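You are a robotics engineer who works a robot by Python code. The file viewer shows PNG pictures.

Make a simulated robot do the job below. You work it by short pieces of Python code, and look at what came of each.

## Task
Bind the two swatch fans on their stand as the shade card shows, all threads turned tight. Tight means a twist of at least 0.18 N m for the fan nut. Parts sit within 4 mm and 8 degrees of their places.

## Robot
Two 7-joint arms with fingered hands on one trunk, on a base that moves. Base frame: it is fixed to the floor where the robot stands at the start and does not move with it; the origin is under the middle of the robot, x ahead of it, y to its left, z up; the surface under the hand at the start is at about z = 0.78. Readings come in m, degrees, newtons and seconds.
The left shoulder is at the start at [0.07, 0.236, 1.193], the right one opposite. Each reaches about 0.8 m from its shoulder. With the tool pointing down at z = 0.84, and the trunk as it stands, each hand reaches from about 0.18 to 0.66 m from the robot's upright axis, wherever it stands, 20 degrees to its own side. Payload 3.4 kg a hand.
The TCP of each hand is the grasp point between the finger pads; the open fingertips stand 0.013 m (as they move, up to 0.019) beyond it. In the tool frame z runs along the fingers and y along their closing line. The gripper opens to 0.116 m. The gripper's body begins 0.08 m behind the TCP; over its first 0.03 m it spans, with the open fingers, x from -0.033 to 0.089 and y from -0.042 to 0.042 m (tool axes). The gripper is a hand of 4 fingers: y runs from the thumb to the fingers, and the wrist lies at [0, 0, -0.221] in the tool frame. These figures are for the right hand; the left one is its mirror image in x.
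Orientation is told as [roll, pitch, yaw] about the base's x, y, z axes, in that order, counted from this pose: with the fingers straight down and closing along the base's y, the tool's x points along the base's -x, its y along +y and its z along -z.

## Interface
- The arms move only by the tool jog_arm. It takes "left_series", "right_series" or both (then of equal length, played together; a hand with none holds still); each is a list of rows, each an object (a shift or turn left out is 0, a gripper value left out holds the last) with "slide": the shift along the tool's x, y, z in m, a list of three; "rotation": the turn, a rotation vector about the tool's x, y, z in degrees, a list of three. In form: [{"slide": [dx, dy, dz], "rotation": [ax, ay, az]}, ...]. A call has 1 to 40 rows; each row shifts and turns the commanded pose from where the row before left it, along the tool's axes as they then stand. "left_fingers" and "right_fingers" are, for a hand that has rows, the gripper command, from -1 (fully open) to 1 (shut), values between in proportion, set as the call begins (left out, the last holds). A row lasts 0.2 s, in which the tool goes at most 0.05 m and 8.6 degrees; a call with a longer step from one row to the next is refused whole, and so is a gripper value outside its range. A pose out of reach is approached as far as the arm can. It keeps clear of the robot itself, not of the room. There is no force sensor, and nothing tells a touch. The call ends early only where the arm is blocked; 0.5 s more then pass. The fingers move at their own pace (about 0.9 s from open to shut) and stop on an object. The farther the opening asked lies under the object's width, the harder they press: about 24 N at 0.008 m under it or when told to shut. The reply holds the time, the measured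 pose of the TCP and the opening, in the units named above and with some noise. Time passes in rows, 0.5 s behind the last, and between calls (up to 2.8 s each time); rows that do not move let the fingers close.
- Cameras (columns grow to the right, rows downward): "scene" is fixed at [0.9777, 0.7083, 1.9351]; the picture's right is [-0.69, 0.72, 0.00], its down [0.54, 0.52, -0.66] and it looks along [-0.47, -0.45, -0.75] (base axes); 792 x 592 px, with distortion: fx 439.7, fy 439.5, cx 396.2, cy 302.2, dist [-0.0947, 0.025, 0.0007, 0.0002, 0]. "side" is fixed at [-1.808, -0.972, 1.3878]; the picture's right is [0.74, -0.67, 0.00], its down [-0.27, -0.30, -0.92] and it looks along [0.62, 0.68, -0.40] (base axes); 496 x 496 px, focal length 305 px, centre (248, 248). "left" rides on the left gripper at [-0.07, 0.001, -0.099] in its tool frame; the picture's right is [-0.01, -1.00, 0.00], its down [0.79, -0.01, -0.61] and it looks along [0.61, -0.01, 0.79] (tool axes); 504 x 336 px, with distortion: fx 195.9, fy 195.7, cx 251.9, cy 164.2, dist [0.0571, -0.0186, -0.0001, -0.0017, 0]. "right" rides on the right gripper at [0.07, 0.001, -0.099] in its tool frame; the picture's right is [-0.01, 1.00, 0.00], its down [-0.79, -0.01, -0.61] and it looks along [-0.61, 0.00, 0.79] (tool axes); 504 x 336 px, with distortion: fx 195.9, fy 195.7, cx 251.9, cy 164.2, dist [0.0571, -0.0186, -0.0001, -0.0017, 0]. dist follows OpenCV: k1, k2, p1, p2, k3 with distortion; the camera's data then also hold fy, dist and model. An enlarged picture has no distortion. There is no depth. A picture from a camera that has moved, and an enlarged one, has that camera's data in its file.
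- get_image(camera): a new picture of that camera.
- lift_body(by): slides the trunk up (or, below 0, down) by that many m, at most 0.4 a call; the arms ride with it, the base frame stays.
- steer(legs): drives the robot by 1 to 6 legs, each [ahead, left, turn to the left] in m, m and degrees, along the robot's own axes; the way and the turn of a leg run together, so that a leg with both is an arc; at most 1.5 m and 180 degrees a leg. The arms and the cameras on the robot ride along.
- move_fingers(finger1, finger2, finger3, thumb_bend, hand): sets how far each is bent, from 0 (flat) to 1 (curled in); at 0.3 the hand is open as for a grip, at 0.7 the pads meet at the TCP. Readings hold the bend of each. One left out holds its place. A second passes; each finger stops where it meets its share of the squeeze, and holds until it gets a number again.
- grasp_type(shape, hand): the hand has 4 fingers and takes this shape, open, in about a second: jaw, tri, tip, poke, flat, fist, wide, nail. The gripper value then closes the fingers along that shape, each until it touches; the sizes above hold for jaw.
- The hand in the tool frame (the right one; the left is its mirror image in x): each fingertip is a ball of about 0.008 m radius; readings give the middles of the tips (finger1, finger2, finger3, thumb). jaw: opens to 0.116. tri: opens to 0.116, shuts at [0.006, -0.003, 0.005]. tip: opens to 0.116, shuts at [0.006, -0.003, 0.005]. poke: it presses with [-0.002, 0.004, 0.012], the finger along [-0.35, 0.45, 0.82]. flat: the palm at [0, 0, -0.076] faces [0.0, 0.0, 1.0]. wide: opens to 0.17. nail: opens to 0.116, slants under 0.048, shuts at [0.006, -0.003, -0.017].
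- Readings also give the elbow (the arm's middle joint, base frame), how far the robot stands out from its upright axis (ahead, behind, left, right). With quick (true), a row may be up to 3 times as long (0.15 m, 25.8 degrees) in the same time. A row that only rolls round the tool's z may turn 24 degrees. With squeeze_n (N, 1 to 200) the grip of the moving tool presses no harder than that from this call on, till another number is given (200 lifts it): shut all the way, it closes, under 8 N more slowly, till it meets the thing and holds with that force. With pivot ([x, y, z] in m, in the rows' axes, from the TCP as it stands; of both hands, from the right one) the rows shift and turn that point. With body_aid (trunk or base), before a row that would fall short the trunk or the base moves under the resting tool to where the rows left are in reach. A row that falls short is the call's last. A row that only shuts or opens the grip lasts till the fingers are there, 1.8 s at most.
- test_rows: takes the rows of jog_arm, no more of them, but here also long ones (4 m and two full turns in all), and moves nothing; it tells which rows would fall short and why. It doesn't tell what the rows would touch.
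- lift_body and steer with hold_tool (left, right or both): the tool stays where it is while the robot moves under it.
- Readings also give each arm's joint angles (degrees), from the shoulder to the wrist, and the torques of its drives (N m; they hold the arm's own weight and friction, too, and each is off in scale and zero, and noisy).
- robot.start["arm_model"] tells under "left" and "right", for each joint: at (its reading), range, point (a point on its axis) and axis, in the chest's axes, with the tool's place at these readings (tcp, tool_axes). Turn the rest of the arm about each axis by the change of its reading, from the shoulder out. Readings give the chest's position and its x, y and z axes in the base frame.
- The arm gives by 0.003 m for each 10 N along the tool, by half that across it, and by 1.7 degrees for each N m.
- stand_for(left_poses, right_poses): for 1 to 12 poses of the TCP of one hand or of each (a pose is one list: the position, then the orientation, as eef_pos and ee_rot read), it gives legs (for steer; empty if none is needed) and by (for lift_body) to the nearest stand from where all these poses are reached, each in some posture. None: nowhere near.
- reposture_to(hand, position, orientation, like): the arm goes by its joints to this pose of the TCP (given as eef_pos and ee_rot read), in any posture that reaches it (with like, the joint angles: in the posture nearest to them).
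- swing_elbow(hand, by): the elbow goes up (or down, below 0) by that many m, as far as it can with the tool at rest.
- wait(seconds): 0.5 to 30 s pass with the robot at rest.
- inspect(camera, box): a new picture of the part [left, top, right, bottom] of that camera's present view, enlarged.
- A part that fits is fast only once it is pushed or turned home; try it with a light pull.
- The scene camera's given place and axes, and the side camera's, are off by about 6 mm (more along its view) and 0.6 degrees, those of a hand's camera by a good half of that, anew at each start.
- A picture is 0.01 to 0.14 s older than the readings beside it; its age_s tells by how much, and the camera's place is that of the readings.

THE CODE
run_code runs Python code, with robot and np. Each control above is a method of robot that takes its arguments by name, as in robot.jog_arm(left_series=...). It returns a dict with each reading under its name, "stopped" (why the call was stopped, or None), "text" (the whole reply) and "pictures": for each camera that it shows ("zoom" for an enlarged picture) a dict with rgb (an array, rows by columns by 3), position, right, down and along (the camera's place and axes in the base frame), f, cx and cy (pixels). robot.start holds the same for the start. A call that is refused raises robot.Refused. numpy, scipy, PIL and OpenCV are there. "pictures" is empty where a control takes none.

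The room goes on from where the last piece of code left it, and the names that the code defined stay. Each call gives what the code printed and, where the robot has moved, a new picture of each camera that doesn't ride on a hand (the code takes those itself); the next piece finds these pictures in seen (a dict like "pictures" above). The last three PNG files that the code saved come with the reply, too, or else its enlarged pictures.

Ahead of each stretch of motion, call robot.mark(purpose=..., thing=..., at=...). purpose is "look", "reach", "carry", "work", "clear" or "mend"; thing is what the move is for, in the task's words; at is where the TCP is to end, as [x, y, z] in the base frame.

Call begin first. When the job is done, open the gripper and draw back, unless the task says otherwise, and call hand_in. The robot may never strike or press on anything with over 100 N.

Request:
begin()

```text
The code runs in /workdir/runs/start0.
t: 0.0
left_eef_pos: [0.386, 0.2803, 1.1053]
left_ee_rot: [0.1, 0.0, 0.1]
left_gripper_width: 0.1161
left_shape: jaw
left_bend: [0.3, 0.3, 0.3, 0.3]
left_fingertips: [[-0.0192, 0.0666, 0.0045], [0.0186, 0.0663, 0.0052], [0.0184, -0.0656, 0.0054], [-0.019, -0.0661, 0.0052]]
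left_joint angles: [-13.6, 124.3, 28.1, 119.4, -55.7, 83.0, -50.0]
left_joint torques: [7.03, 5.48, 4.28, -3.27, -0.05, 0.02, 0.02]
left_elbow: [0.1322, 0.4509, 1.3473]
right_eef_pos: [0.563, -0.0835, 1.1067]
right_ee_rot: [-0.1, 0.1, 0.0]
right_gripper_width: 0.1157
right_shape: jaw
right_bend: [0.3, 0.3, 0.3, 0.3]
right_fingertips: [[0.0186, 0.0657, 0.0052], [-0.0192, 0.0657, 0.0048], [-0.0189, -0.0653, 0.0055], [0.0193, -0.0655, 0.0049]]
right_joint angles: [109.8, 14.2, -98.0, 59.1, -72.1, 97.2, 134.7]
right_joint torques: [16.15, 0.41, 4.77, -0.9, -0.04, -0.12, 0.08]
right_elbow: [0.3284, -0.2743, 1.2847]
trunk travel left (down, up): [-0.7, 0.24]
robot x, y, heading: [0.0022, -0.003, 0.1]
stands out: [0.613, 0.263, 0.533, 0.345]
chest position: [0.0037, 0.0008, 1.1935]
chest axes: [[1.0, 0.0, -0.0028], [0.0, 1.0, -0.0009], [0.0028, 0.0009, 1.0]]
at 0 s; pictures: scene, side
```

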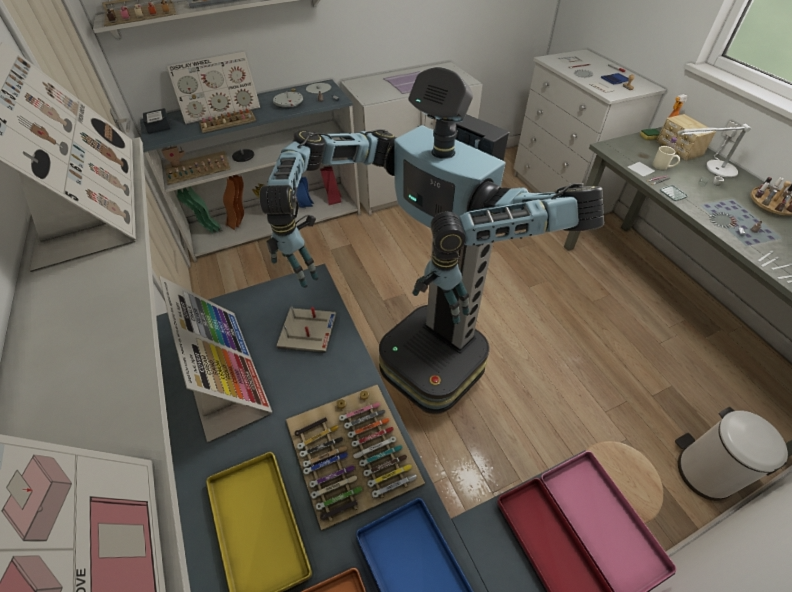

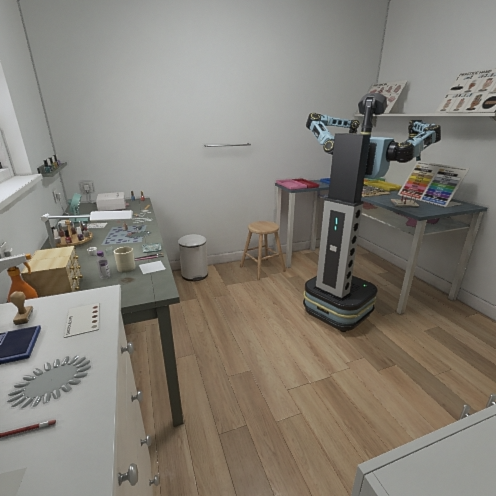

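```python
from PIL import Image
import cv2
def save(p,name,scale=1):
    im=Image.fromarray(p['rgb'])
    if scale!=1: im=im.resize((int(im.width*scale),int(im.height*scale)),Image.LANCZOS)
    im.save(name)
print(robot.start.keys())
r=robot.inspect(camera='scene',box=[275,375,435,535]); save(r['pictures']['zoom'],'a.png'); print(r['text']); zA=r['pictures']['zoom']
r=robot.inspect(camera='scene',box=[265,290,350,365]); save(r['pictures']['zoom'],'b.png'); zB=r['pictures']['zoom']
r=robot.inspect(camera='side',box=[390,150,480,220]); save(r['pictures']['zoom'],'c.png'); zC=r['pictures']['zoom']
print({k:(v if k!='rgb' else v.shape) for k,v in zA.items()})
```

```text
dict_keys(['stopped', 'text', 't', 'left_eef_pos', 'left_ee_rot', 'left_gripper_width', 'left_shape', 'left_bend', 'left_fingertips', 'left_joint angles', 'left_joint torques', 'left_elbow', 'right_eef_pos', 'right_ee_rot', 'right_gripper_width', 'right_shape', 'right_bend', 'right_fingertips', 'right_joint angles', 'right_joint torques', 'right_elbow', 'trunk travel left (down, up)', 'robot x, y, heading', 'stands out', 'chest position', 'chest axes', 'pictures', 'arm_model'])
3.51 times; it has an f, cx and cy of its own
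{'position': array([0.9777, 0.7083, 1.9351]), 'right': array([-0.693 ,  0.7209,  0.    ]), 'down': array([ 0.5439,  0.5228, -0.6564]), 'along': array([-0.4732, -0.4549, -0.7544]), 'f': 1543.9, 'cx': 545.9, 'cy': -256.7, 'age_s': 0.015, 'rgb': (588, 792, 3)}
at 0 s; pictures: a.png, b.png, c.png
```

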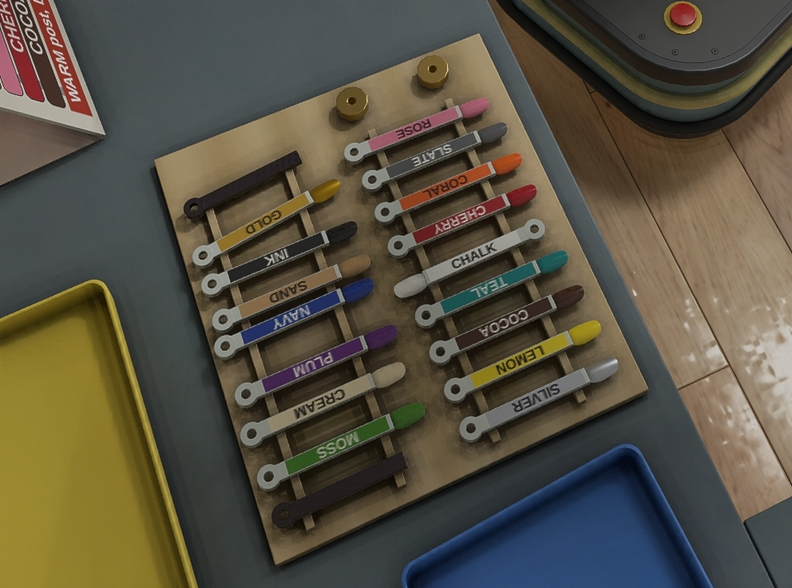

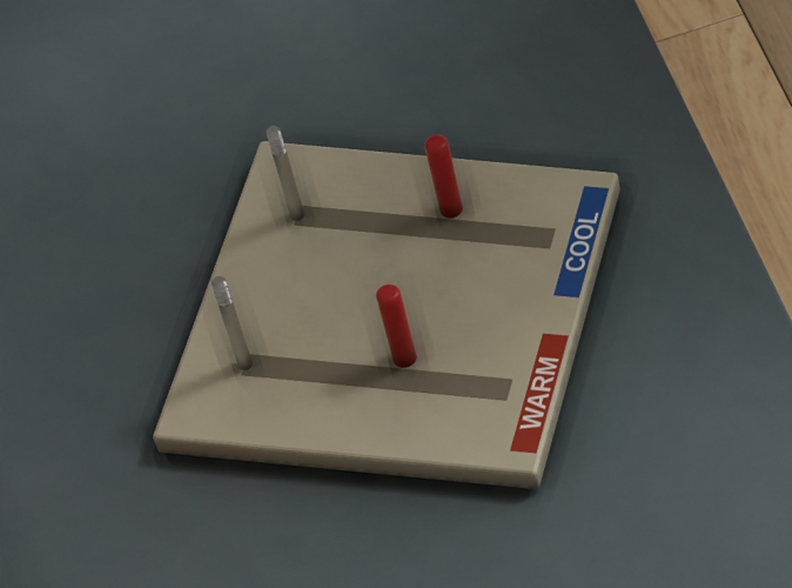

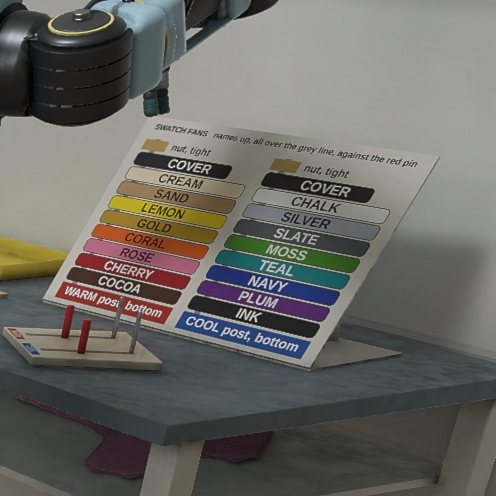

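```python
r=robot.inspect(camera='scene',box=[150,265,280,425]); save(r['pictures']['zoom'],'a.png'); zD=r['pictures']['zoom']
r=robot.get_image(camera='left'); L0=r['pictures']['left']; save(L0,'b.png',2)
r=robot.get_image(camera='right'); R0=r['pictures']['right']; save(R0,'c.png',2)
print({k:(v if k!='rgb' else v.shape) for k,v in L0.items()})
print({k:(v if k!='rgb' else v.shape) for k,v in R0.items()})
print(robot.start['arm_model'])
```

```text
{'position': array([0.4543, 0.2792, 1.2036]), 'right': array([ 9.900e-03, -9.999e-01, -8.000e-04]), 'down': array([-0.794 , -0.0083,  0.6077]), 'along': array([-0.6078, -0.0054, -0.7941]), 'f': 195.9, 'cx': 251.9, 'cy': 164.2, 'fy': 195.7, 'dist': array([ 0.0571, -0.0186, -0.0001, -0.0017,  0.    ]), 'model': 'radial', 'age_s': 0.014, 'rgb': (336, 504, 3)}
{'position': array([ 0.4929, -0.0813,  1.2052]), 'right': array([ 9.6e-03,  1.0e+00, -3.0e-04]), 'down': array([ 0.7957, -0.0074,  0.6056]), 'along': array([ 0.6056, -0.006 , -0.7958]), 'f': 195.9, 'cx': 251.9, 'cy': 164.2, 'fy': 195.7, 'dist': array([ 0.0571, -0.0186, -0.0001, -0.0017,  0.    ]), 'model': 'radial', 'age_s': 0.04, 'rgb': (336, 504, 3)}
{'left': {'at': [-13.57, 124.29, 28.08, 119.44, -55.7, 83.0, -49.99], 'range': [[-66.0, 170.0], [-23.0, 147.0], [-147.0, 147.0], [2.0, 144.0], [-164.0, 164.0], [-115.0, 115.0], [-172.0, 172.0]], 'point': [[0.0667, 0.1682, 0.0004], [0.0667, 0.2351, 0.0005], [0.0774, 0.3028, 0.0455], [0.1297, 0.4533, 0.1555], [0.2203, 0.4083, 0.1601], [0.3775, 0.2769, 0.1356], [0.3778, 0.277, 0.0806]], 'axis': [[0.0, -1.0, -0.0009], [0.9727, 0.0002, -0.232], [-0.1307, -0.8258, -0.5487], [0.2887, 0.4977, -0.8179], [-0.7618, 0.6369, 0.1187], [0.6418, 0.7669, 0.0042], [-0.0052, -0.0012, 1.0]], 'slides': [False, False, False, False, False, False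, False], 'tcp': [0.3786, 0.2771, -0.0858], 'tool_axes': [[-1.0, -0.0015, -0.0052], [-0.0015, 1.0, 0.0012], [0.0052, 0.0012, -1.0]]}, 'right': {'at': [109.81, 14.24, -98.0, 59.13, -72.06, 97.23, 134.69], 'range': [[-66.0, 170.0], [-23.0, 147.0], [-147.0, 147.0], [2.0, 144.0], [-164.0, 164.0], [-115.0, 115.0], [-172.0, 172.0]], 'point': [[0.0667, -0.1702, 0.0001], [0.0667, -0.2371, 0.0001], [0.1415, -0.2573, 0.0272], [0.3238, -0.277, 0.0892], [0.4106, -0.2294, 0.1106], [0.556, -0.0854, 0.1373], [0.5563, -0.0854, 0.0823]], 'axis': [[0.0, -1.0, -0.0009], [0.3415, 0.0008, -0.9399], [0.911, -0.2462, 0.3308], [-0.306, 0.1341, 0.9426], [0.7047, 0.6976, 0.1296], [-0.7033, 0.7109, -0.0026], [0.0045, 0.0009, -1.0]], 'slides': [False, False, False, False, False, False, False], 'tcp': [0.557, -0.0852, -0.0841], 'tool_axes': [[-1.0, -0.0001, -0.0045], [-0.0001, 1.0, 0.0009], [0.0045, 0.0009, -1.0]]}}
at 0 s; pictures: a.png, b.png, c.png
```

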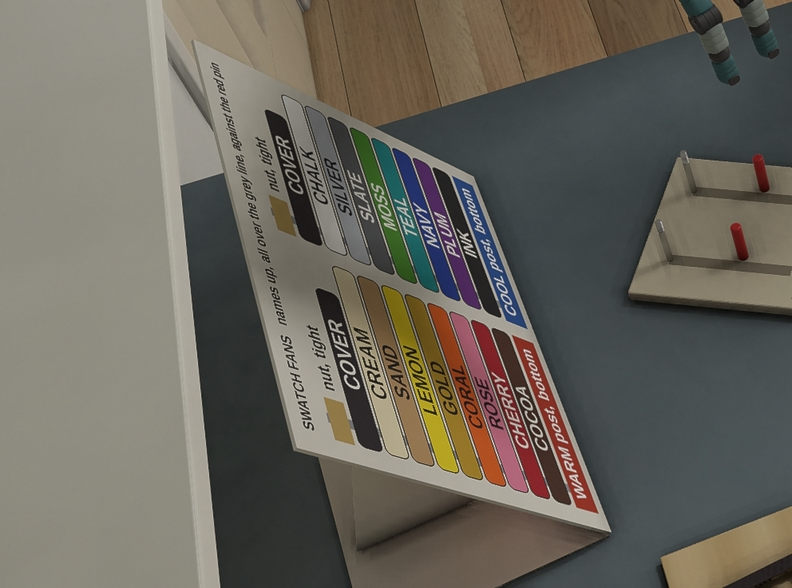

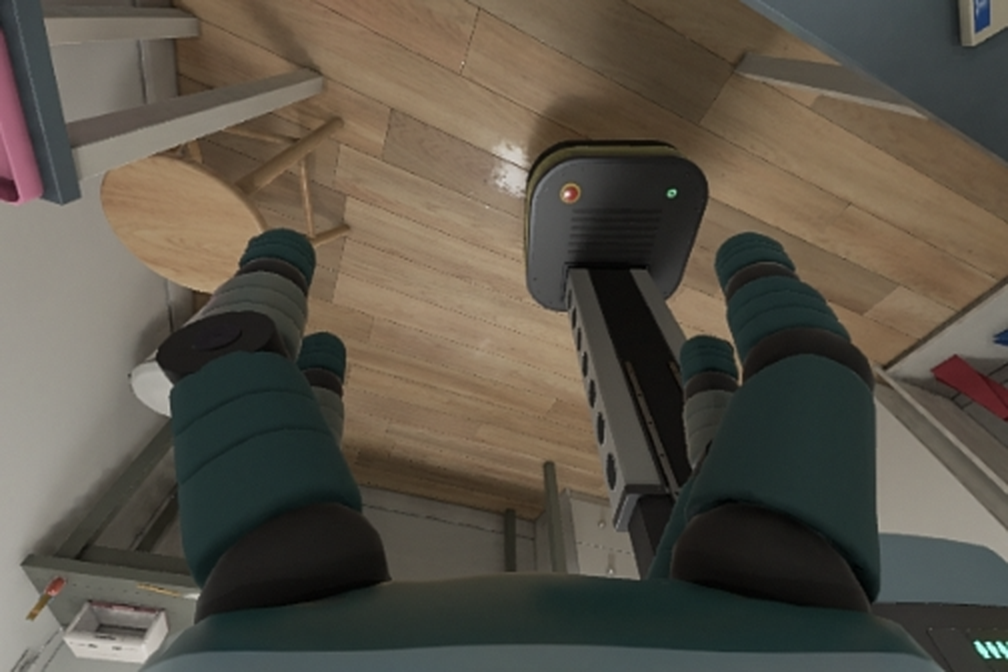

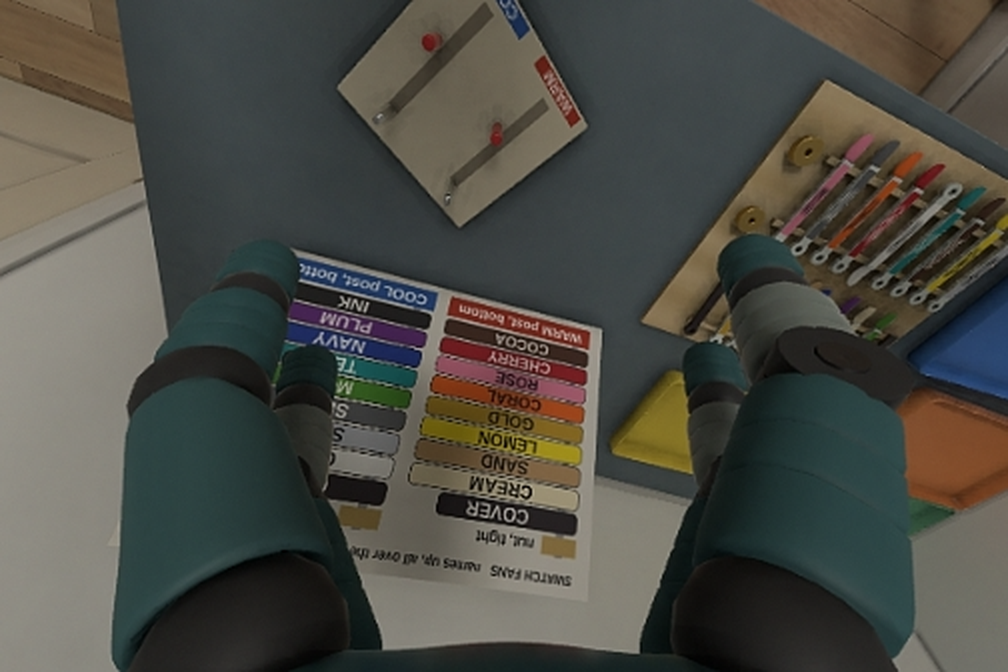

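```python
r=robot.inspect(camera='right',box=[160,0,310,120]); save(r['pictures']['zoom'],'a.png'); zR1=r['pictures']['zoom']; print(r['text'])
r=robot.inspect(camera='right',box=[310,30,504,180]); save(r['pictures']['zoom'],'b.png'); zR2=r['pictures']['zoom']; print(r['text'])
r=robot.inspect(camera='side',box=[385,188,425,215]); save(r['pictures']['zoom'],'c.png'); zS1=r['pictures']['zoom']; print(r['text'])
for z in (zR1,zR2,zS1,zB): print({k:(v if k!='rgb' else v.shape) for k,v in z.items()})
```

```text
2.86 times; it has an f, cx and cy of its own
2.26 times; it has an f, cx and cy of its own
12.40 times; it has an f, cx and cy of its own
{'position': array([ 0.4929, -0.0813,  1.2052]), 'right': array([ 9.6e-03,  1.0e+00, -3.0e-04]), 'down': array([ 0.7957, -0.0074,  0.6056]), 'along': array([ 0.6056, -0.006 , -0.7958]), 'f': 560.7, 'cx': 298.6, 'cy': 456.4, 'age_s': 0.04, 'rgb': (332, 504, 3)}
{'position': array([ 0.4929, -0.0813,  1.2052]), 'right': array([ 9.6e-03,  1.0e+00, -3.0e-04]), 'down': array([ 0.7957, -0.0074,  0.6056]), 'along': array([ 0.6056, -0.006 , -0.7958]), 'f': 442.5, 'cx': -77.5, 'cy': 296.2, 'age_s': 0.04, 'rgb': (332, 504, 3)}
{'position': array([-1.808 , -0.972 ,  1.3878]), 'right': array([ 0.7409, -0.6716,  0.    ]), 'down': array([-0.2677, -0.2953, -0.9171]), 'along': array([ 0.616 ,  0.6795, -0.3985]), 'f': 3781.4, 'cx': -1698.8, 'cy': 824.6, 'age_s': 0.04, 'rgb': (496, 496, 3)}
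{'position': array([0.9777, 0.7083, 1.9351]), 'right': array([-0.693 ,  0.7209,  0.    ]), 'down': array([ 0.5439,  0.5228, -0.6564]), 'along': array([-0.4732, -0.4549, -0.7544]), 'f': 3408.5, 'cx': 1089.0, 'cy': 95.9, 'age_s': 0.015, 'rgb': (588, 792, 3)}
at 0 s; pictures: a.png, b.png, c.png
```

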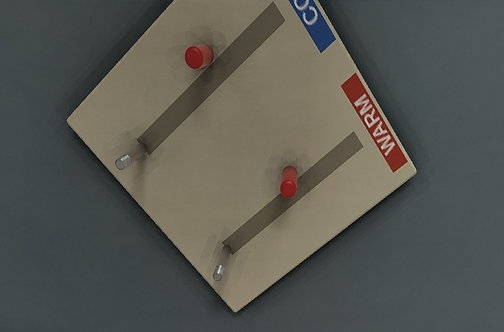

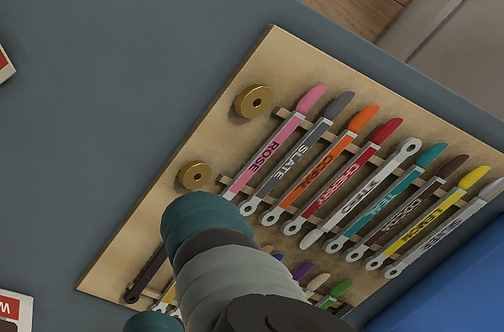

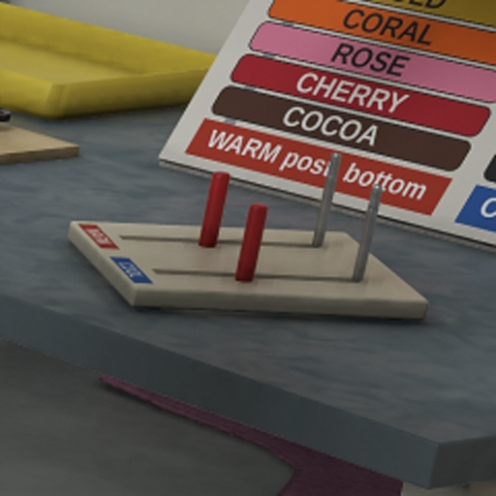

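```python
np.set_printoptions(precision=4,suppress=True,linewidth=160)
from scipy.spatial.transform import Rotation as Rot
def ray(p,u,v):
    if 'dist' in p and p.get('dist') is not None:
        K=np.array([[p['f'],0,p['cx']],[0,p.get('fy',p['f']),p['cy']],[0,0,1]])
        x,y=cv2.undistortPoints(np.array([[[u,v]]],float),K,np.array(p['dist'],float))[0,0]
    else: x,y=(u-p['cx'])/p['f'],(v-p['cy'])/p['f']
    d=np.array(p['along'])+x*np.array(p['right'])+y*np.array(p['down'])
    return np.array(p['position'],float),d/np.linalg.norm(d)
def tri(*obs):
    A=np.zeros((3,3));b=np.zeros(3);rs=[]
    for p,u,v in obs:
        o,d=ray(p,u,v);M=np.eye(3)-np.outer(d,d);A+=M;b+=M@o;rs.append((o,M))
    X=np.linalg.solve(A,b)
    return X,np.array([np.linalg.norm(M@(X-o)) for o,M in rs])
def onz(p,u,v,z):
    o,d=ray(p,u,v);return o+d*(z-o[2])/d[2]
def proj(p,X):
    X=np.atleast_2d(X)-np.array(p['position']);c=np.stack([X@p['right'],X@p['down'],X@p['along']],1)
    if p.get('dist') is not None:
        K=np.array([[p['f'],0,p['cx']],[0,p.get('fy',p['f']),p['cy']],[0,0,1]])
        return cv2.projectPoints(c,np.zeros(3),np.zeros(3),K,np.array(p['dist'],float))[0][:,0]
    return np.stack([p['f']*c[:,0]/c[:,2]+p['cx'],p['f']*c[:,1]/c[:,2]+p['cy']],1)
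F={'cooltop':((274,131),(122,162),(377,186)),'warmtop':((219,282),(218,274),(335,155)),'coolbase':((297,217),(146,148),(359,280)),'warmbase':((245,366),(229,248),(318,245)),
'coolpin':((437,143),(195,57),(258,207)),'warmpin':((389,293),(288,189),(221,175)),'c1':((262,142),(67,120),(427,300)),'c2':((154,434),(235,312),(345,232)),'c3':((540,471),(416,172),(71,222))}
for k,(a,b,c) in F.items():
    print(k,*tri((zB,*a),(zR1,*b)),'|',*tri((zS1,*c),(zR1,*b)),'|',*tri((zB,*a),(zR1,*b),(zS1,*c)))
G={'nut1':((432,68),(257,103)),'nut2':((352,101),(197,177)),'slate_eye':((372,180),(246,208)),'coral_eye':((385,212),(268,219)),'cherry_eye':((398,245),(291,229)),'chalk_eye':((535,229),(411,148)),'teal_eye':((426,315),(334,245)),'cocoa':((440,352),(353,255)),'lemon':((455,390),(374,265)),'silver':((470,428),(392,273)),'corner':((479,34),(274,24)),'corner2':((154,160),(76,289)),'cover':((193,208),(131,297))}
for k,(a,b) in G.items(): print(k,*tri((zA,*a),(zR2,*b)))
```

```text
cooltop [ 0.5495 -0.1797  0.8516] [0.0029 0.0029] | [ 0.5502 -0.1789  0.8512] [0.0034 0.0034] | [ 0.5491 -0.1784  0.8513] [0.0017 0.0042 0.0026]
warmtop [ 0.6137 -0.1315  0.8515] [0.003 0.003] | [ 0.6146 -0.1304  0.8505] [0.0038 0.0038] | [ 0.6132 -0.1301  0.8509] [0.0016 0.0046 0.0031]
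coolbase [ 0.5506 -0.1784  0.7964] [0.0029 0.0029] | [ 0.5521 -0.1788  0.7942] [0.0024 0.0024] | [ 0.5503 -0.1784  0.7947] [0.0024 0.0036 0.0015]
warmbase [ 0.6143 -0.1302  0.7963] [0.0029 0.0029] | [ 0.616  -0.1302  0.7944] [0.0026 0.0026] | [ 0.614  -0.1298  0.7951] [0.0022 0.0037 0.0018]
coolpin [ 0.5015 -0.1348  0.8386] [0.0031 0.0031] | [ 0.5027 -0.1335  0.8377] [0.0035 0.0035] | [ 0.501  -0.1334  0.8383] [0.0019 0.0044 0.0029]
warmpin [ 0.5662 -0.0862  0.8396] [0.0036 0.0036] | [ 0.5681 -0.0851  0.837 ] [0.0038 0.0038] | [ 0.5656 -0.0851  0.8383] [0.0025 0.005  0.0031]
c1 [ 0.5346 -0.2254  0.7946] [0.0034 0.0034] | [ 0.5354 -0.2244  0.7951] [0.0037 0.0037] | [ 0.5343 -0.2237  0.795 ] [0.0021 0.0047 0.0027]
c2 [ 0.6614 -0.129   0.7975] [0.0035 0.0035] | [ 0.6637 -0.1286  0.7941] [0.0037 0.0037] | [ 0.661  -0.1284  0.7953] [0.0023 0.0049 0.003 ]
c3 [ 0.5652 -0.002   0.7955] [0.0042 0.0042] | [ 0.5685 -0.0008  0.7913] [0.0029 0.0029] | [ 0.5646 -0.0014  0.7935] [0.0036 0.0051 0.0022]
nut1 [0.5907 0.2036 0.806 ] [0.0025 0.0025]
nut2 [0.656  0.1776 0.8049] [0.0031 0.0031]
slate_eye [0.6896 0.2391 0.8029] [0.003 0.003]
coral_eye [0.701  0.266  0.8039] [0.0036 0.0036]
cherry_eye [0.712  0.2932 0.8054] [0.0033 0.0033]
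chalk_eye [0.6307 0.3601 0.8058] [0.0024 0.0024]
teal_eye [0.7326 0.3476 0.8047] [0.0022 0.0022]
cocoa [0.7445 0.3743 0.8051] [0.0027 0.0027]
lemon [0.756  0.4019 0.8071] [0.0028 0.0028]
silver [0.7666 0.428  0.807 ] [0.0029 0.0029]
corner [0.5351 0.2018 0.7896] [0.0021 0.0021]
corner2 [0.7954 0.0957 0.7918] [0.0036 0.0036]
cover [0.8001 0.156  0.8025] [0.003 0.003]
at 0 s; pictures: none, as the robot has not moved
```

```python
def zoom(cam,box):
    return robot.inspect(camera=cam,box=[int(round(b)) for b in box])['pictures']['zoom']
def rect(p,c,ang,w,h,z,res=0.0002):
    # top view centred on c (xy); picture 'up' is direction ang (deg), size w x h in m
    a=np.radians(ang);up=np.array([np.cos(a),np.sin(a),0]);rt=np.array([np.sin(a),-np.cos(a),0])
    W,H=int(w/res),int(h/res)
    U,V=np.meshgrid(np.arange(W),np.arange(H))
    X=np.array([c[0],c[1],z])+((U-W/2)*res)[...,None]*rt-((V-H/2)*res)[...,None]*up
    uv=proj(p,X.reshape(-1,3)).reshape(H,W,2).astype(np.float32)
    im=cv2.remap(p['rgb'],uv[...,0],uv[...,1],cv2.INTER_CUBIC)
    f=lambda u,v: np.array([c[0],c[1],z])+(u-W/2)*res*rt-(v-H/2)*res*up
    return im,f
z1=zoom('scene',[290,385,390,460]); save(z1,'a.png',1.5)
z2=zoom('scene',[310,455,410,530]); save(z2,'b.png',1.5)
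im,f=rect(zA,(0.74,0.29),-22,0.40,0.32,0.804,0.0003); Image.fromarray(im).save('c.png')
for n,(u,v) in {'tabR':(325,265),'tabL':(452,518),'tabfarR':(157,316),'edge2':(560,474)}.items(): print(n,onz(robot.start['pictures']['scene'],u,v,0.78))
```

```text
tabR [ 0.3051 -0.3109  0.78  ]
tabL [0.6688 0.6032 0.78  ]
tabfarR [ 0.8763 -0.5451  0.78  ]
edge2 [0.3874 0.7429 0.78  ]
at 0 s; pictures: a.png, b.png, c.png
```

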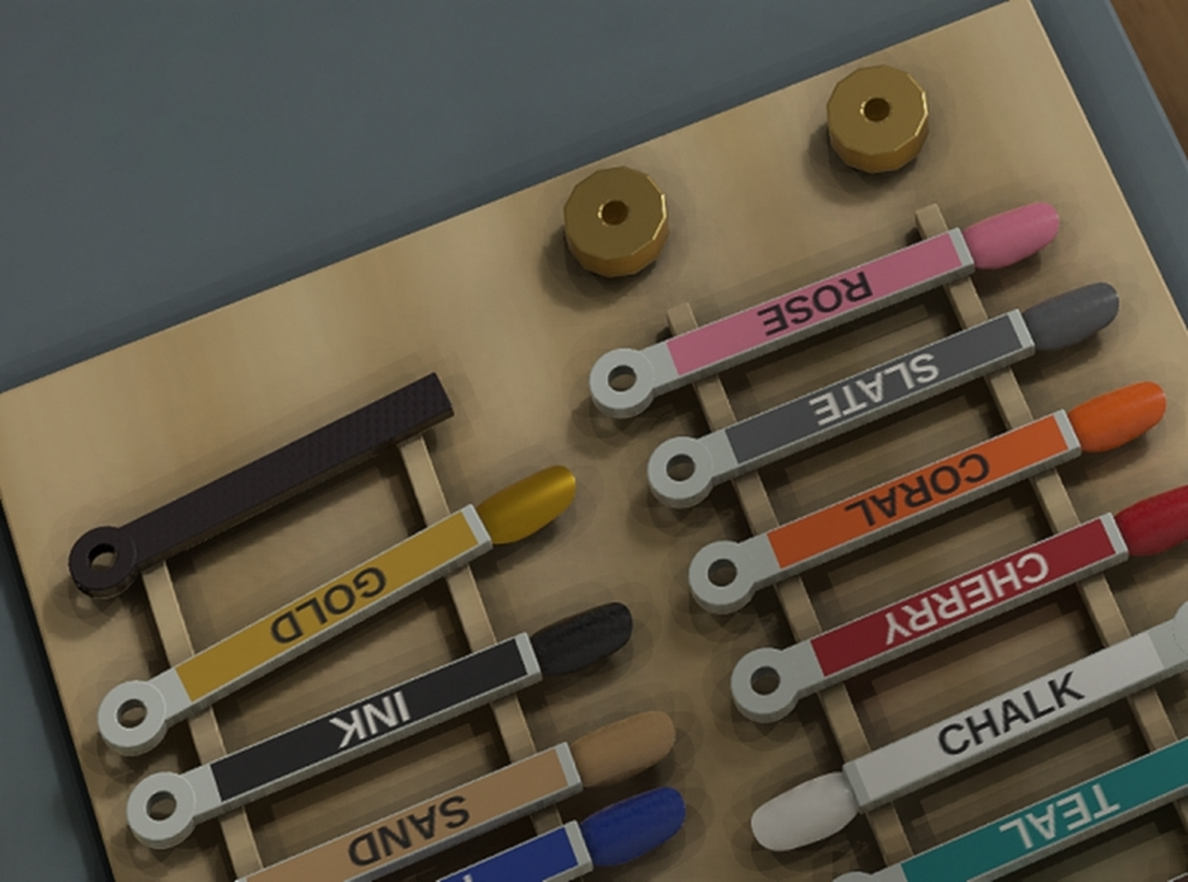

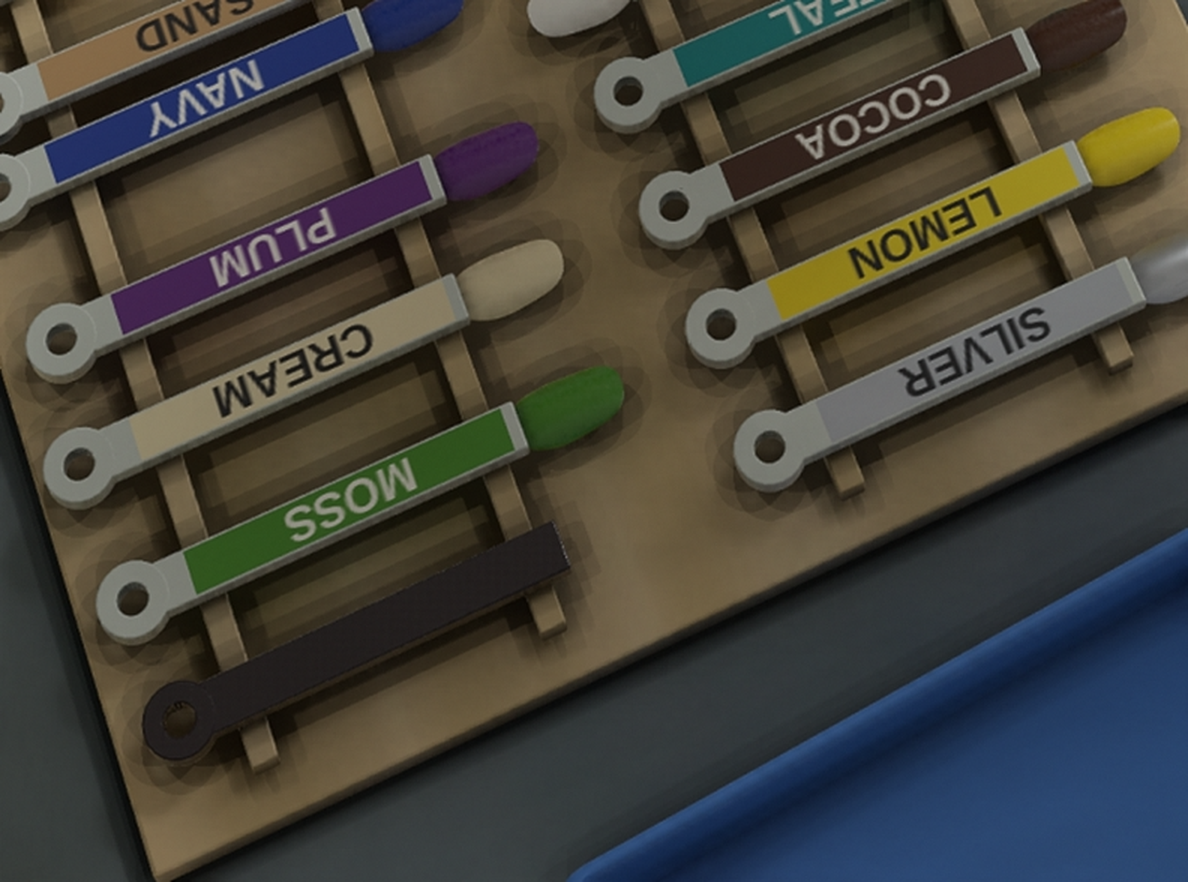

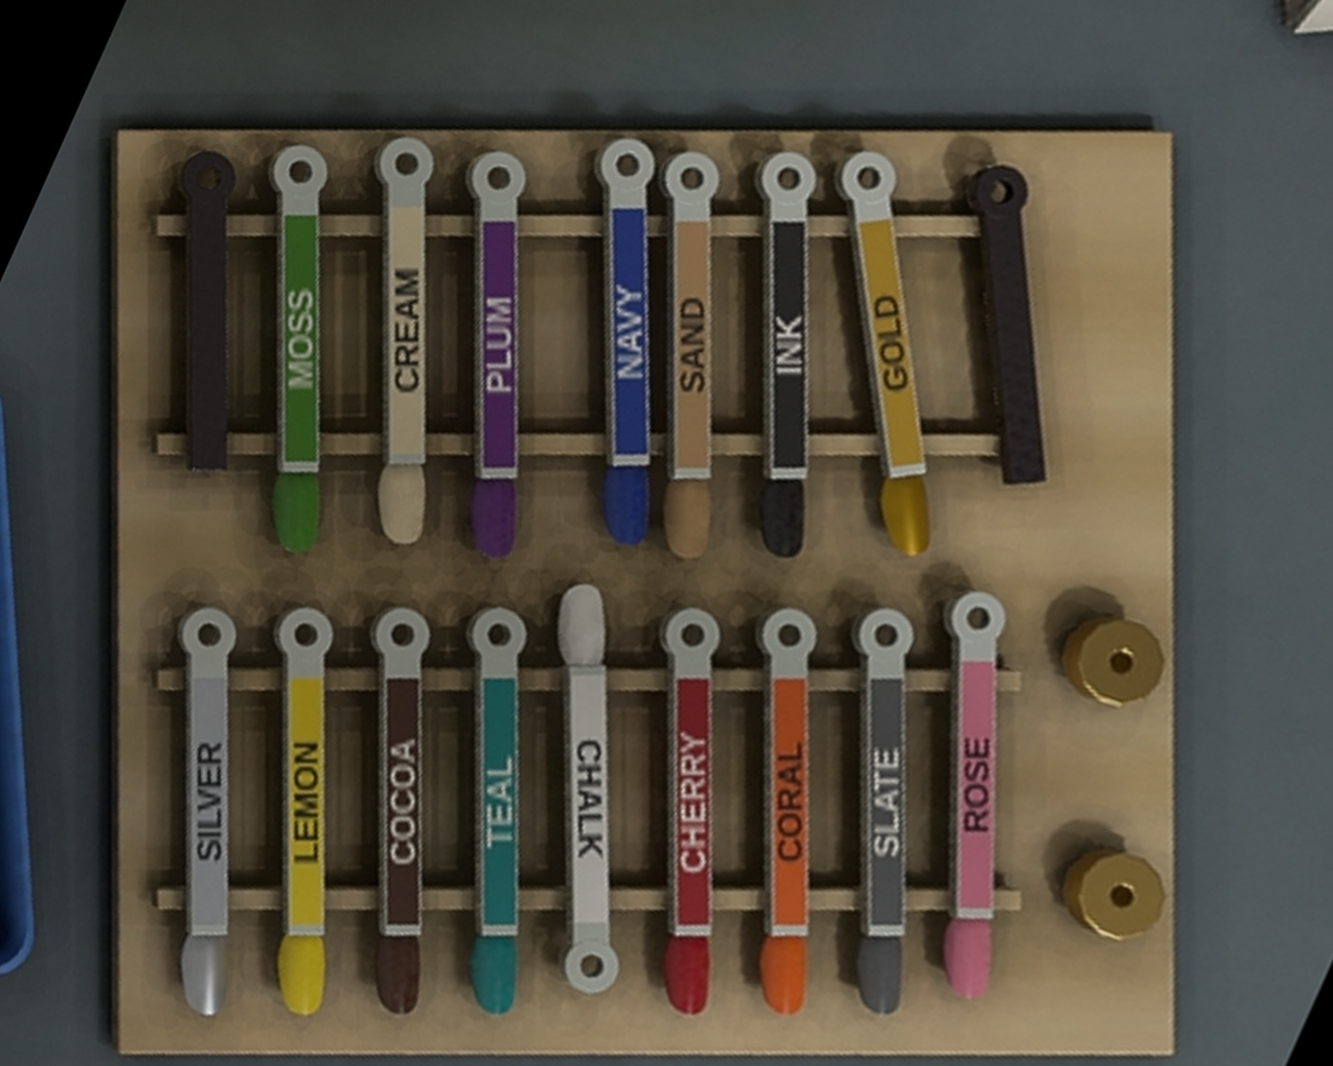

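```python
S0=robot.start['pictures']['scene']; D0=robot.start['pictures']['side']
TH=np.radians(-22); nU=np.array([np.cos(TH),np.sin(TH),0]); nV=np.array([-np.sin(TH),np.cos(TH),0])
uv=lambda X: np.array([X@nU,X@nV,X[2]])
xy=lambda u,v,z: u*nU+v*nV+np.array([0,0,z])
for z in (1.3,1.39): print('shelf',uv(onz(S0,140,140,z)),uv(onz(S0,188,580,z)))
print('leg',uv(onz(D0,402,313,0)),uv(onz(L0,370,34,0)), 'leg2',uv(onz(L0,158,41,0)),'stool',uv(onz(L0,95,110,0.45)))
print('card',uv(tri((zD,610,532),(R0,301,164))[0]),uv(tri((zD,296,452),(R0,294,300))[0]),uv(onz(zD,474,176,0.785)))
print('base',[uv(onz(S0,*q,0.25)) for q in ((381,355),(440,400),(488,355))])
zz=zoom('side',[290,170,496,345]); save(zz,'a.png',2)
P=[list(xy(0.65,0.68,0.80))+[0,0,-22],list(xy(0.65,0.68,0.89))+[0,0,-22],list(xy(0.65,0.44,0.80))+[0,0,-18],list(xy(0.51,0.45,0.80))+[0,0,-22],list(xy(0.50,0.565,0.80))+[0,0,158],list(xy(0.54,0.06,0.80))+[0,0,-53],list(xy(0.577,0.037,0.85))+[0,0,-53],list(xy(0.473,0.408,0.80))+[0,0,-22]]
print(robot.stand_for(left_poses=[[float(x) for x in p] for p in P])['text'])
```

```text
shelf [ 0.8547 -0.3892  1.3   ] [0.851  0.8395 1.3   ]
shelf [ 0.8245 -0.1891  1.39  ] [0.8212 0.8655 1.39  ]
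leg [ 0.4663 -0.1607  0.    ] [ 0.4551 -0.1561  0.    ] leg2 [0.0157 0.8248 0.    ] stool [-0.2051  0.8737  0.45  ]
card [0.7318 0.3474 0.7881] [0.8834 0.3595 1.0476] [ 0.7608 -0.0721  0.785 ]
base [array([ 0.2375, -0.0495,  0.25  ]), array([0.0976, 0.2673, 0.25  ]), array([-0.2131,  0.1535,  0.25  ])]
legs: [[0.3, 0.0, 0.0], [0.0, 0.0, -15.0]]
by: 0.0
at 0 s; pictures: scene, side, a.png
```

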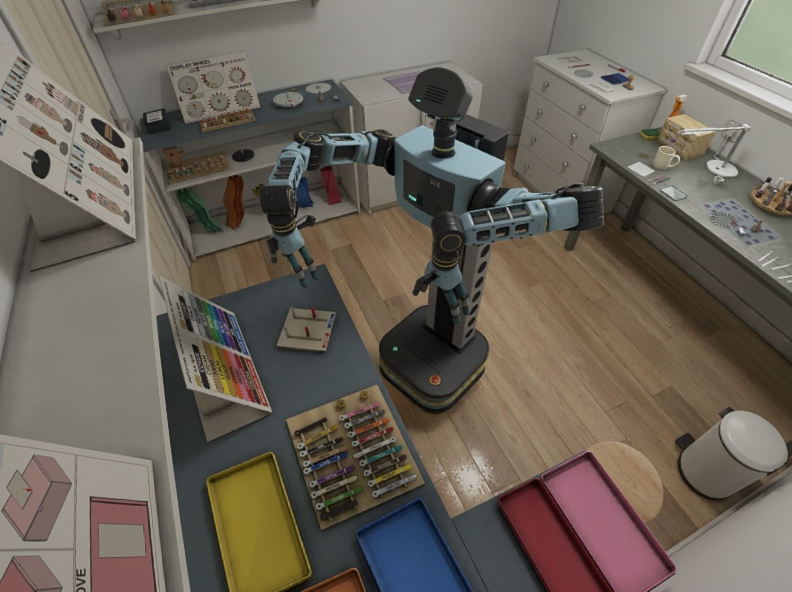

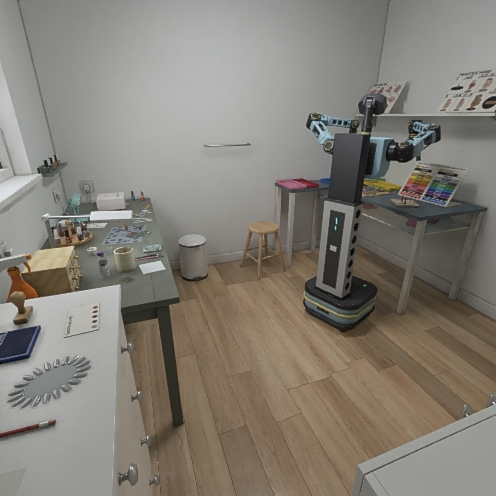

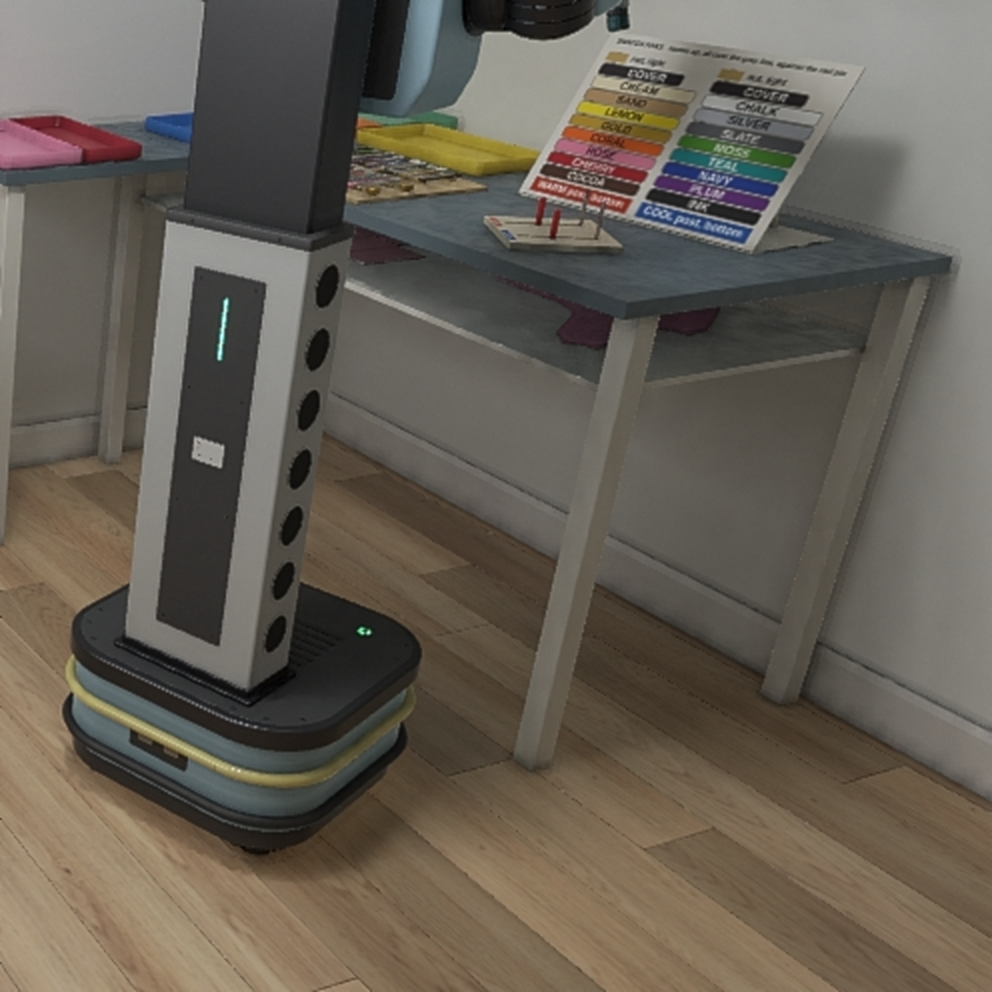

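```python
from scipy.optimize import least_squares
AM=robot.start['arm_model']
R_DOWN=np.diag([-1.,1,-1])
def Rof(rpy): return Rot.from_euler('xyz',rpy,degrees=True).as_matrix()@R_DOWN
def rpy_of(R): return Rot.from_matrix(R@R_DOWN.T).as_euler('xyz',degrees=True)
def fk(h,q):
    m=AM[h];R=np.eye(3);t=np.zeros(3);el=None
    for i in range(7):
        if i==3: el=R@np.array(m['point'][3])+t
        a=np.array(m['axis'][i]);p=np.array(m['point'][i]);Ri=Rot.from_rotvec(a/np.linalg.norm(a)*np.radians(q[i]-m['at'][i])).as_matrix()
        t=t+R@(p-Ri@p);R=R@Ri
    return R@np.array(m['tcp'])+t,R@np.array(m['tool_axes']).T,el
def ik(h,pos,yaw,stand,q0,cz=1.1935):
    c=xy(stand[0],stand[1],cz);Rc=Rot.from_euler('z',stand[2],degrees=True).as_matrix()
    p=Rc.T@(pos-c);R=Rc.T@Rof([0,0,yaw]);rg=np.array(AM[h]['range']);mid=rg.mean(1);hw=(rg[:,1]-rg[:,0])/2
    def f(q):
        pp,RR,_=fk(h,q);return np.r_[(pp-p)*1000,Rot.from_matrix(RR@R.T).as_rotvec()*200,0.3*((q-mid)/hw)**3]
    s=least_squares(f,q0,bounds=(rg[:,0],rg[:,1]));return s.x,np.linalg.norm(s.fun[:6]),fk(h,s.x)[2]
T=[(0.65,0.68,0.80,-22),(0.65,0.44,0.80,-22),(0.51,0.45,0.80,-22),(0.51,0.63,0.80,-22),(0.473,0.408,0.87,-22),(0.58,0.13,0.87,-53),(0.54,0.06,0.80,-53),(0.577,0.037,0.86,-53)]
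for st in [(0.18,0.19,-22),(0.16,0.17,-32)]:
    q=np.array(AM['left']['at']);print(st)
    for t in T:
        q,e,el=ik('left',xy(*t[:3]),t[3],st,q);print(t,np.round(q),round(e,2),el)
    q,e,el=ik('right',xy(0.42,-0.22,0.92),47,st,np.array(AM['right']['at']));print('right',np.round(q),round(e,2),el)
```

```text
(0.18, 0.19, -22)
(0.65, 0.68, 0.8, -22) [ -66.  139.    0.   74.  -26.   36. -107.] 9.67 [0.2671 0.414  0.059 ]
(0.65, 0.44, 0.8, -22) [-66. 147.  24.  99. -69.  35. -47.] 18.31 [0.2925 0.3744 0.073 ]
(0.51, 0.45, 0.8, -22) [ -63.  131.   20.  126. -105.   40.  -18.] 0.0 [0.2457 0.434  0.0636]
(0.51, 0.63, 0.8, -22) [   9.   93.  -44.  111. -100.   57.  -68.] 0.0 [ 0.0879  0.5092 -0.0004]
(0.473, 0.408, 0.87, -22) [  62.   73.  -87.  141. -113.   82.  -21.] 0.0 [ 0.1628  0.4882 -0.0474]
(0.58, 0.13, 0.87, -53) [  84.    5. -102.   88.  -95.   77.  -37.] 0.0 [ 0.3396  0.2306 -0.0325]
(0.54, 0.06, 0.8, -53) [  69.  -10. -100.   73. -108.   78.  -35.] 0.0 [ 0.3124  0.1621 -0.0989]
(0.577, 0.037, 0.86, -53) [ 77. -15. -98.  63. -99.  81. -41.] 0.0 [ 0.3162  0.1361 -0.0587]
right [ 47. 123. -71. 141. -90.  62.  43.] 0.0 [-0.019  -0.4818  0.0917]
(0.16, 0.17, -32)
(0.65, 0.68, 0.8, -22) [ 45.  79. -68.  68. -89.  66. -93.] 0.0 [ 0.1302  0.4981 -0.0483]
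(0.65, 0.44, 0.8, -22) [  58.   68.  -82.   98. -105.   71.  -48.] 0.0 [ 0.1801  0.4771 -0.064 ]
(0.51, 0.45, 0.8, -22) [  17.   88.  -54.  128. -116.   63.  -34.] 0.0 [ 0.092   0.5078 -0.0239]
(0.51, 0.63, 0.8, -22) [ 11. 108. -60. 109. -85.  39. -75.] 0.0 [0.0693 0.5032 0.0615]
(0.473, 0.408, 0.87, -22) [  33.   93.  -60.  144. -111.   73.  -25.] 2.33 [ 0.0849  0.5095 -0.0012]
(0.58, 0.13, 0.87, -53) [  85.   23. -103.   99.  -97.   76.  -34.] 0.0 [ 0.3284  0.3145 -0.0278]
(0.54, 0.06, 0.8, -53) [  73.    7. -103.   86. -106.   74.  -28.] 0.0 [ 0.3284  0.242  -0.0834]
(0.577, 0.037, 0.86, -53) [  82.    3. -101.   79.  -96.   77.  -34.] 0.0 [ 0.3378  0.2225 -0.0432]
right [ -2. 107. -15. 134. -89.  66.  52.] 0.0 [ 0.0973 -0.5007  0.0722]
at 0 s; pictures: none, as the robot has not moved
```

```python
tgt=xy(0.155,0.18,0);th=np.radians(-28)
v=Rot.from_euler('z',-th/2).as_matrix()@tgt/np.sinc(th/2/np.pi)
robot.mark(purpose='reach',thing='swatch sticks',at=[float(x) for x in xy(0.568,0.418,1.105)])
r=robot.steer(legs=[[float(v[0]),float(v[1]),-28.0]],hold_tool='right');print(r['text']);last=r
print(tgt)
```

```text
t: 5.4
left_eef_pos: [0.6766, 0.1808, 1.1034]
left_ee_rot: [-0.1, 0.1, -27.6]
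left_gripper_width: 0.1161
left_shape: jaw
left_bend: [0.3, 0.3, 0.3, 0.3]
left_fingertips: [[-0.0192, 0.0666, 0.0045], [0.0186, 0.0663, 0.0052], [0.0184, -0.0656, 0.0054], [-0.019, -0.0661, 0.0052]]
left_joint angles: [-13.7, 124.4, 28.1, 119.3, -55.7, 82.9, -50.1]
left_joint torques: [6.43, 5.23, 4.19, -3.54, -0.03, -0.04, -0.04]
left_elbow: [0.5358, 0.4506, 1.3515]
right_eef_pos: [0.5599, -0.0783, 1.1064]
right_ee_rot: [-0.1, 0.1, 0.3]
right_gripper_width: 0.1157
right_shape: jaw
right_bend: [0.3, 0.3, 0.3, 0.3]
right_fingertips: [[0.0186, 0.0657, 0.0052], [-0.0192, 0.0657, 0.0048], [-0.0189, -0.0653, 0.0055], [0.0193, -0.0655, 0.0049]]
right_joint angles: [113.0, 18.9, -90.7, 97.7, -67.6, 93.8, 141.5]
right_joint torques: [13.8, 0.73, 6.15, -1.51, -0.02, -0.01, 0.08]
right_elbow: [0.3486, -0.3014, 1.2981]
trunk travel left (down, up): [-0.7, 0.24]
robot x, y, heading: [0.206, 0.1135, -27.7]
stands out: [0.48, 0.263, 0.533, 0.351]
chest position: [0.2098, 0.1128, 1.194]
chest axes: [[0.8857, -0.4642, -0.0022], [0.4642, 0.8857, -0.0007], [0.0023, -0.0004, 1.0]]
[0.2111 0.1088 0.    ]
at 5 s; pictures: scene, side
```

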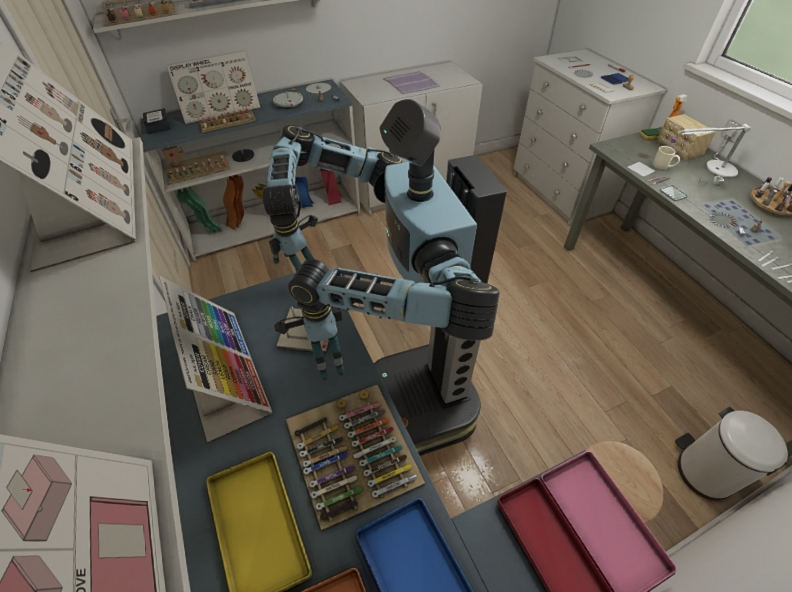

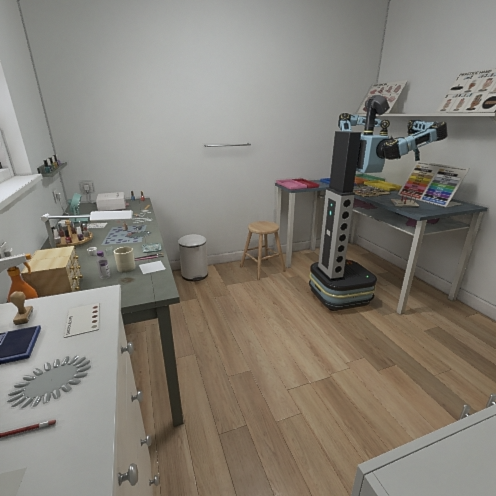

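```python
L1=robot.get_image(camera='left')['pictures']['left']; R1=robot.get_image(camera='right')['pictures']['right']
zL1=zoom('left',[60,0,330,180]); zR3=zoom('right',[160,0,310,120])
print(zL1['position'],zL1['along'],zL1['f'])
r=robot.grasp_type(shape='tri',hand='left');print(r['text']);last=r
L2=robot.get_image(camera='left')['pictures']['left']
save(L2,'a.png',2); save(zL1,'b.png',2)
z=zoom('scene',[280,290,380,390]); save(z,'c.png',1.3)
```

```text
[0.7395 0.1489 1.2038] [-0.5405  0.276  -0.7947] 371.8
t: 6.3
left_eef_pos: [0.677, 0.181, 1.1031]
left_ee_rot: [-0.1, 0.1, -27.6]
left_gripper_width: 0.1161
left_shape: tri
left_bend: [0.3, 0.3, 0.3, 0.3]
left_fingertips: [[-0.0192, 0.0666, 0.0045], [0.0186, 0.0663, 0.0052], [0.0184, -0.0656, 0.0054], [-0.019, -0.0661, 0.0052]]
left_joint angles: [-13.8, 124.4, 28.1, 119.3, -55.7, 82.9, -50.1]
left_joint torques: [7.0, 5.35, 4.39, -3.38, 0.02, 0.04, 0.01]
left_elbow: [0.5358, 0.4506, 1.3515]
right_eef_pos: [0.56, -0.0782, 1.1067]
right_ee_rot: [-0.1, 0.1, 0.3]
right_gripper_width: 0.1157
right_shape: jaw
right_bend: [0.3, 0.3, 0.3, 0.3]
right_fingertips: [[0.0186, 0.0657, 0.0052], [-0.0192, 0.0657, 0.0048], [-0.0189, -0.0653, 0.0055], [0.0193, -0.0655, 0.0049]]
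right_joint angles: [113.0, 18.9, -90.6, 97.7, -67.5, 93.8, 141.5]
right_joint torques: [13.12, 0.89, 5.88, -1.61, -0.05, -0.2, 0.03]
right_elbow: [0.3486, -0.3014, 1.2981]
trunk travel left (down, up): [-0.7, 0.24]
robot x, y, heading: [0.2059, 0.1134, -27.7]
stands out: [0.481, 0.263, 0.533, 0.351]
chest position: [0.2101, 0.1129, 1.194]
chest axes: [[0.8858, -0.4641, -0.0024], [0.4641, 0.8858, -0.001], [0.0026, -0.0002, 1.0]]
at 6 s; pictures: scene, side, a.png, b.png, c.png
```

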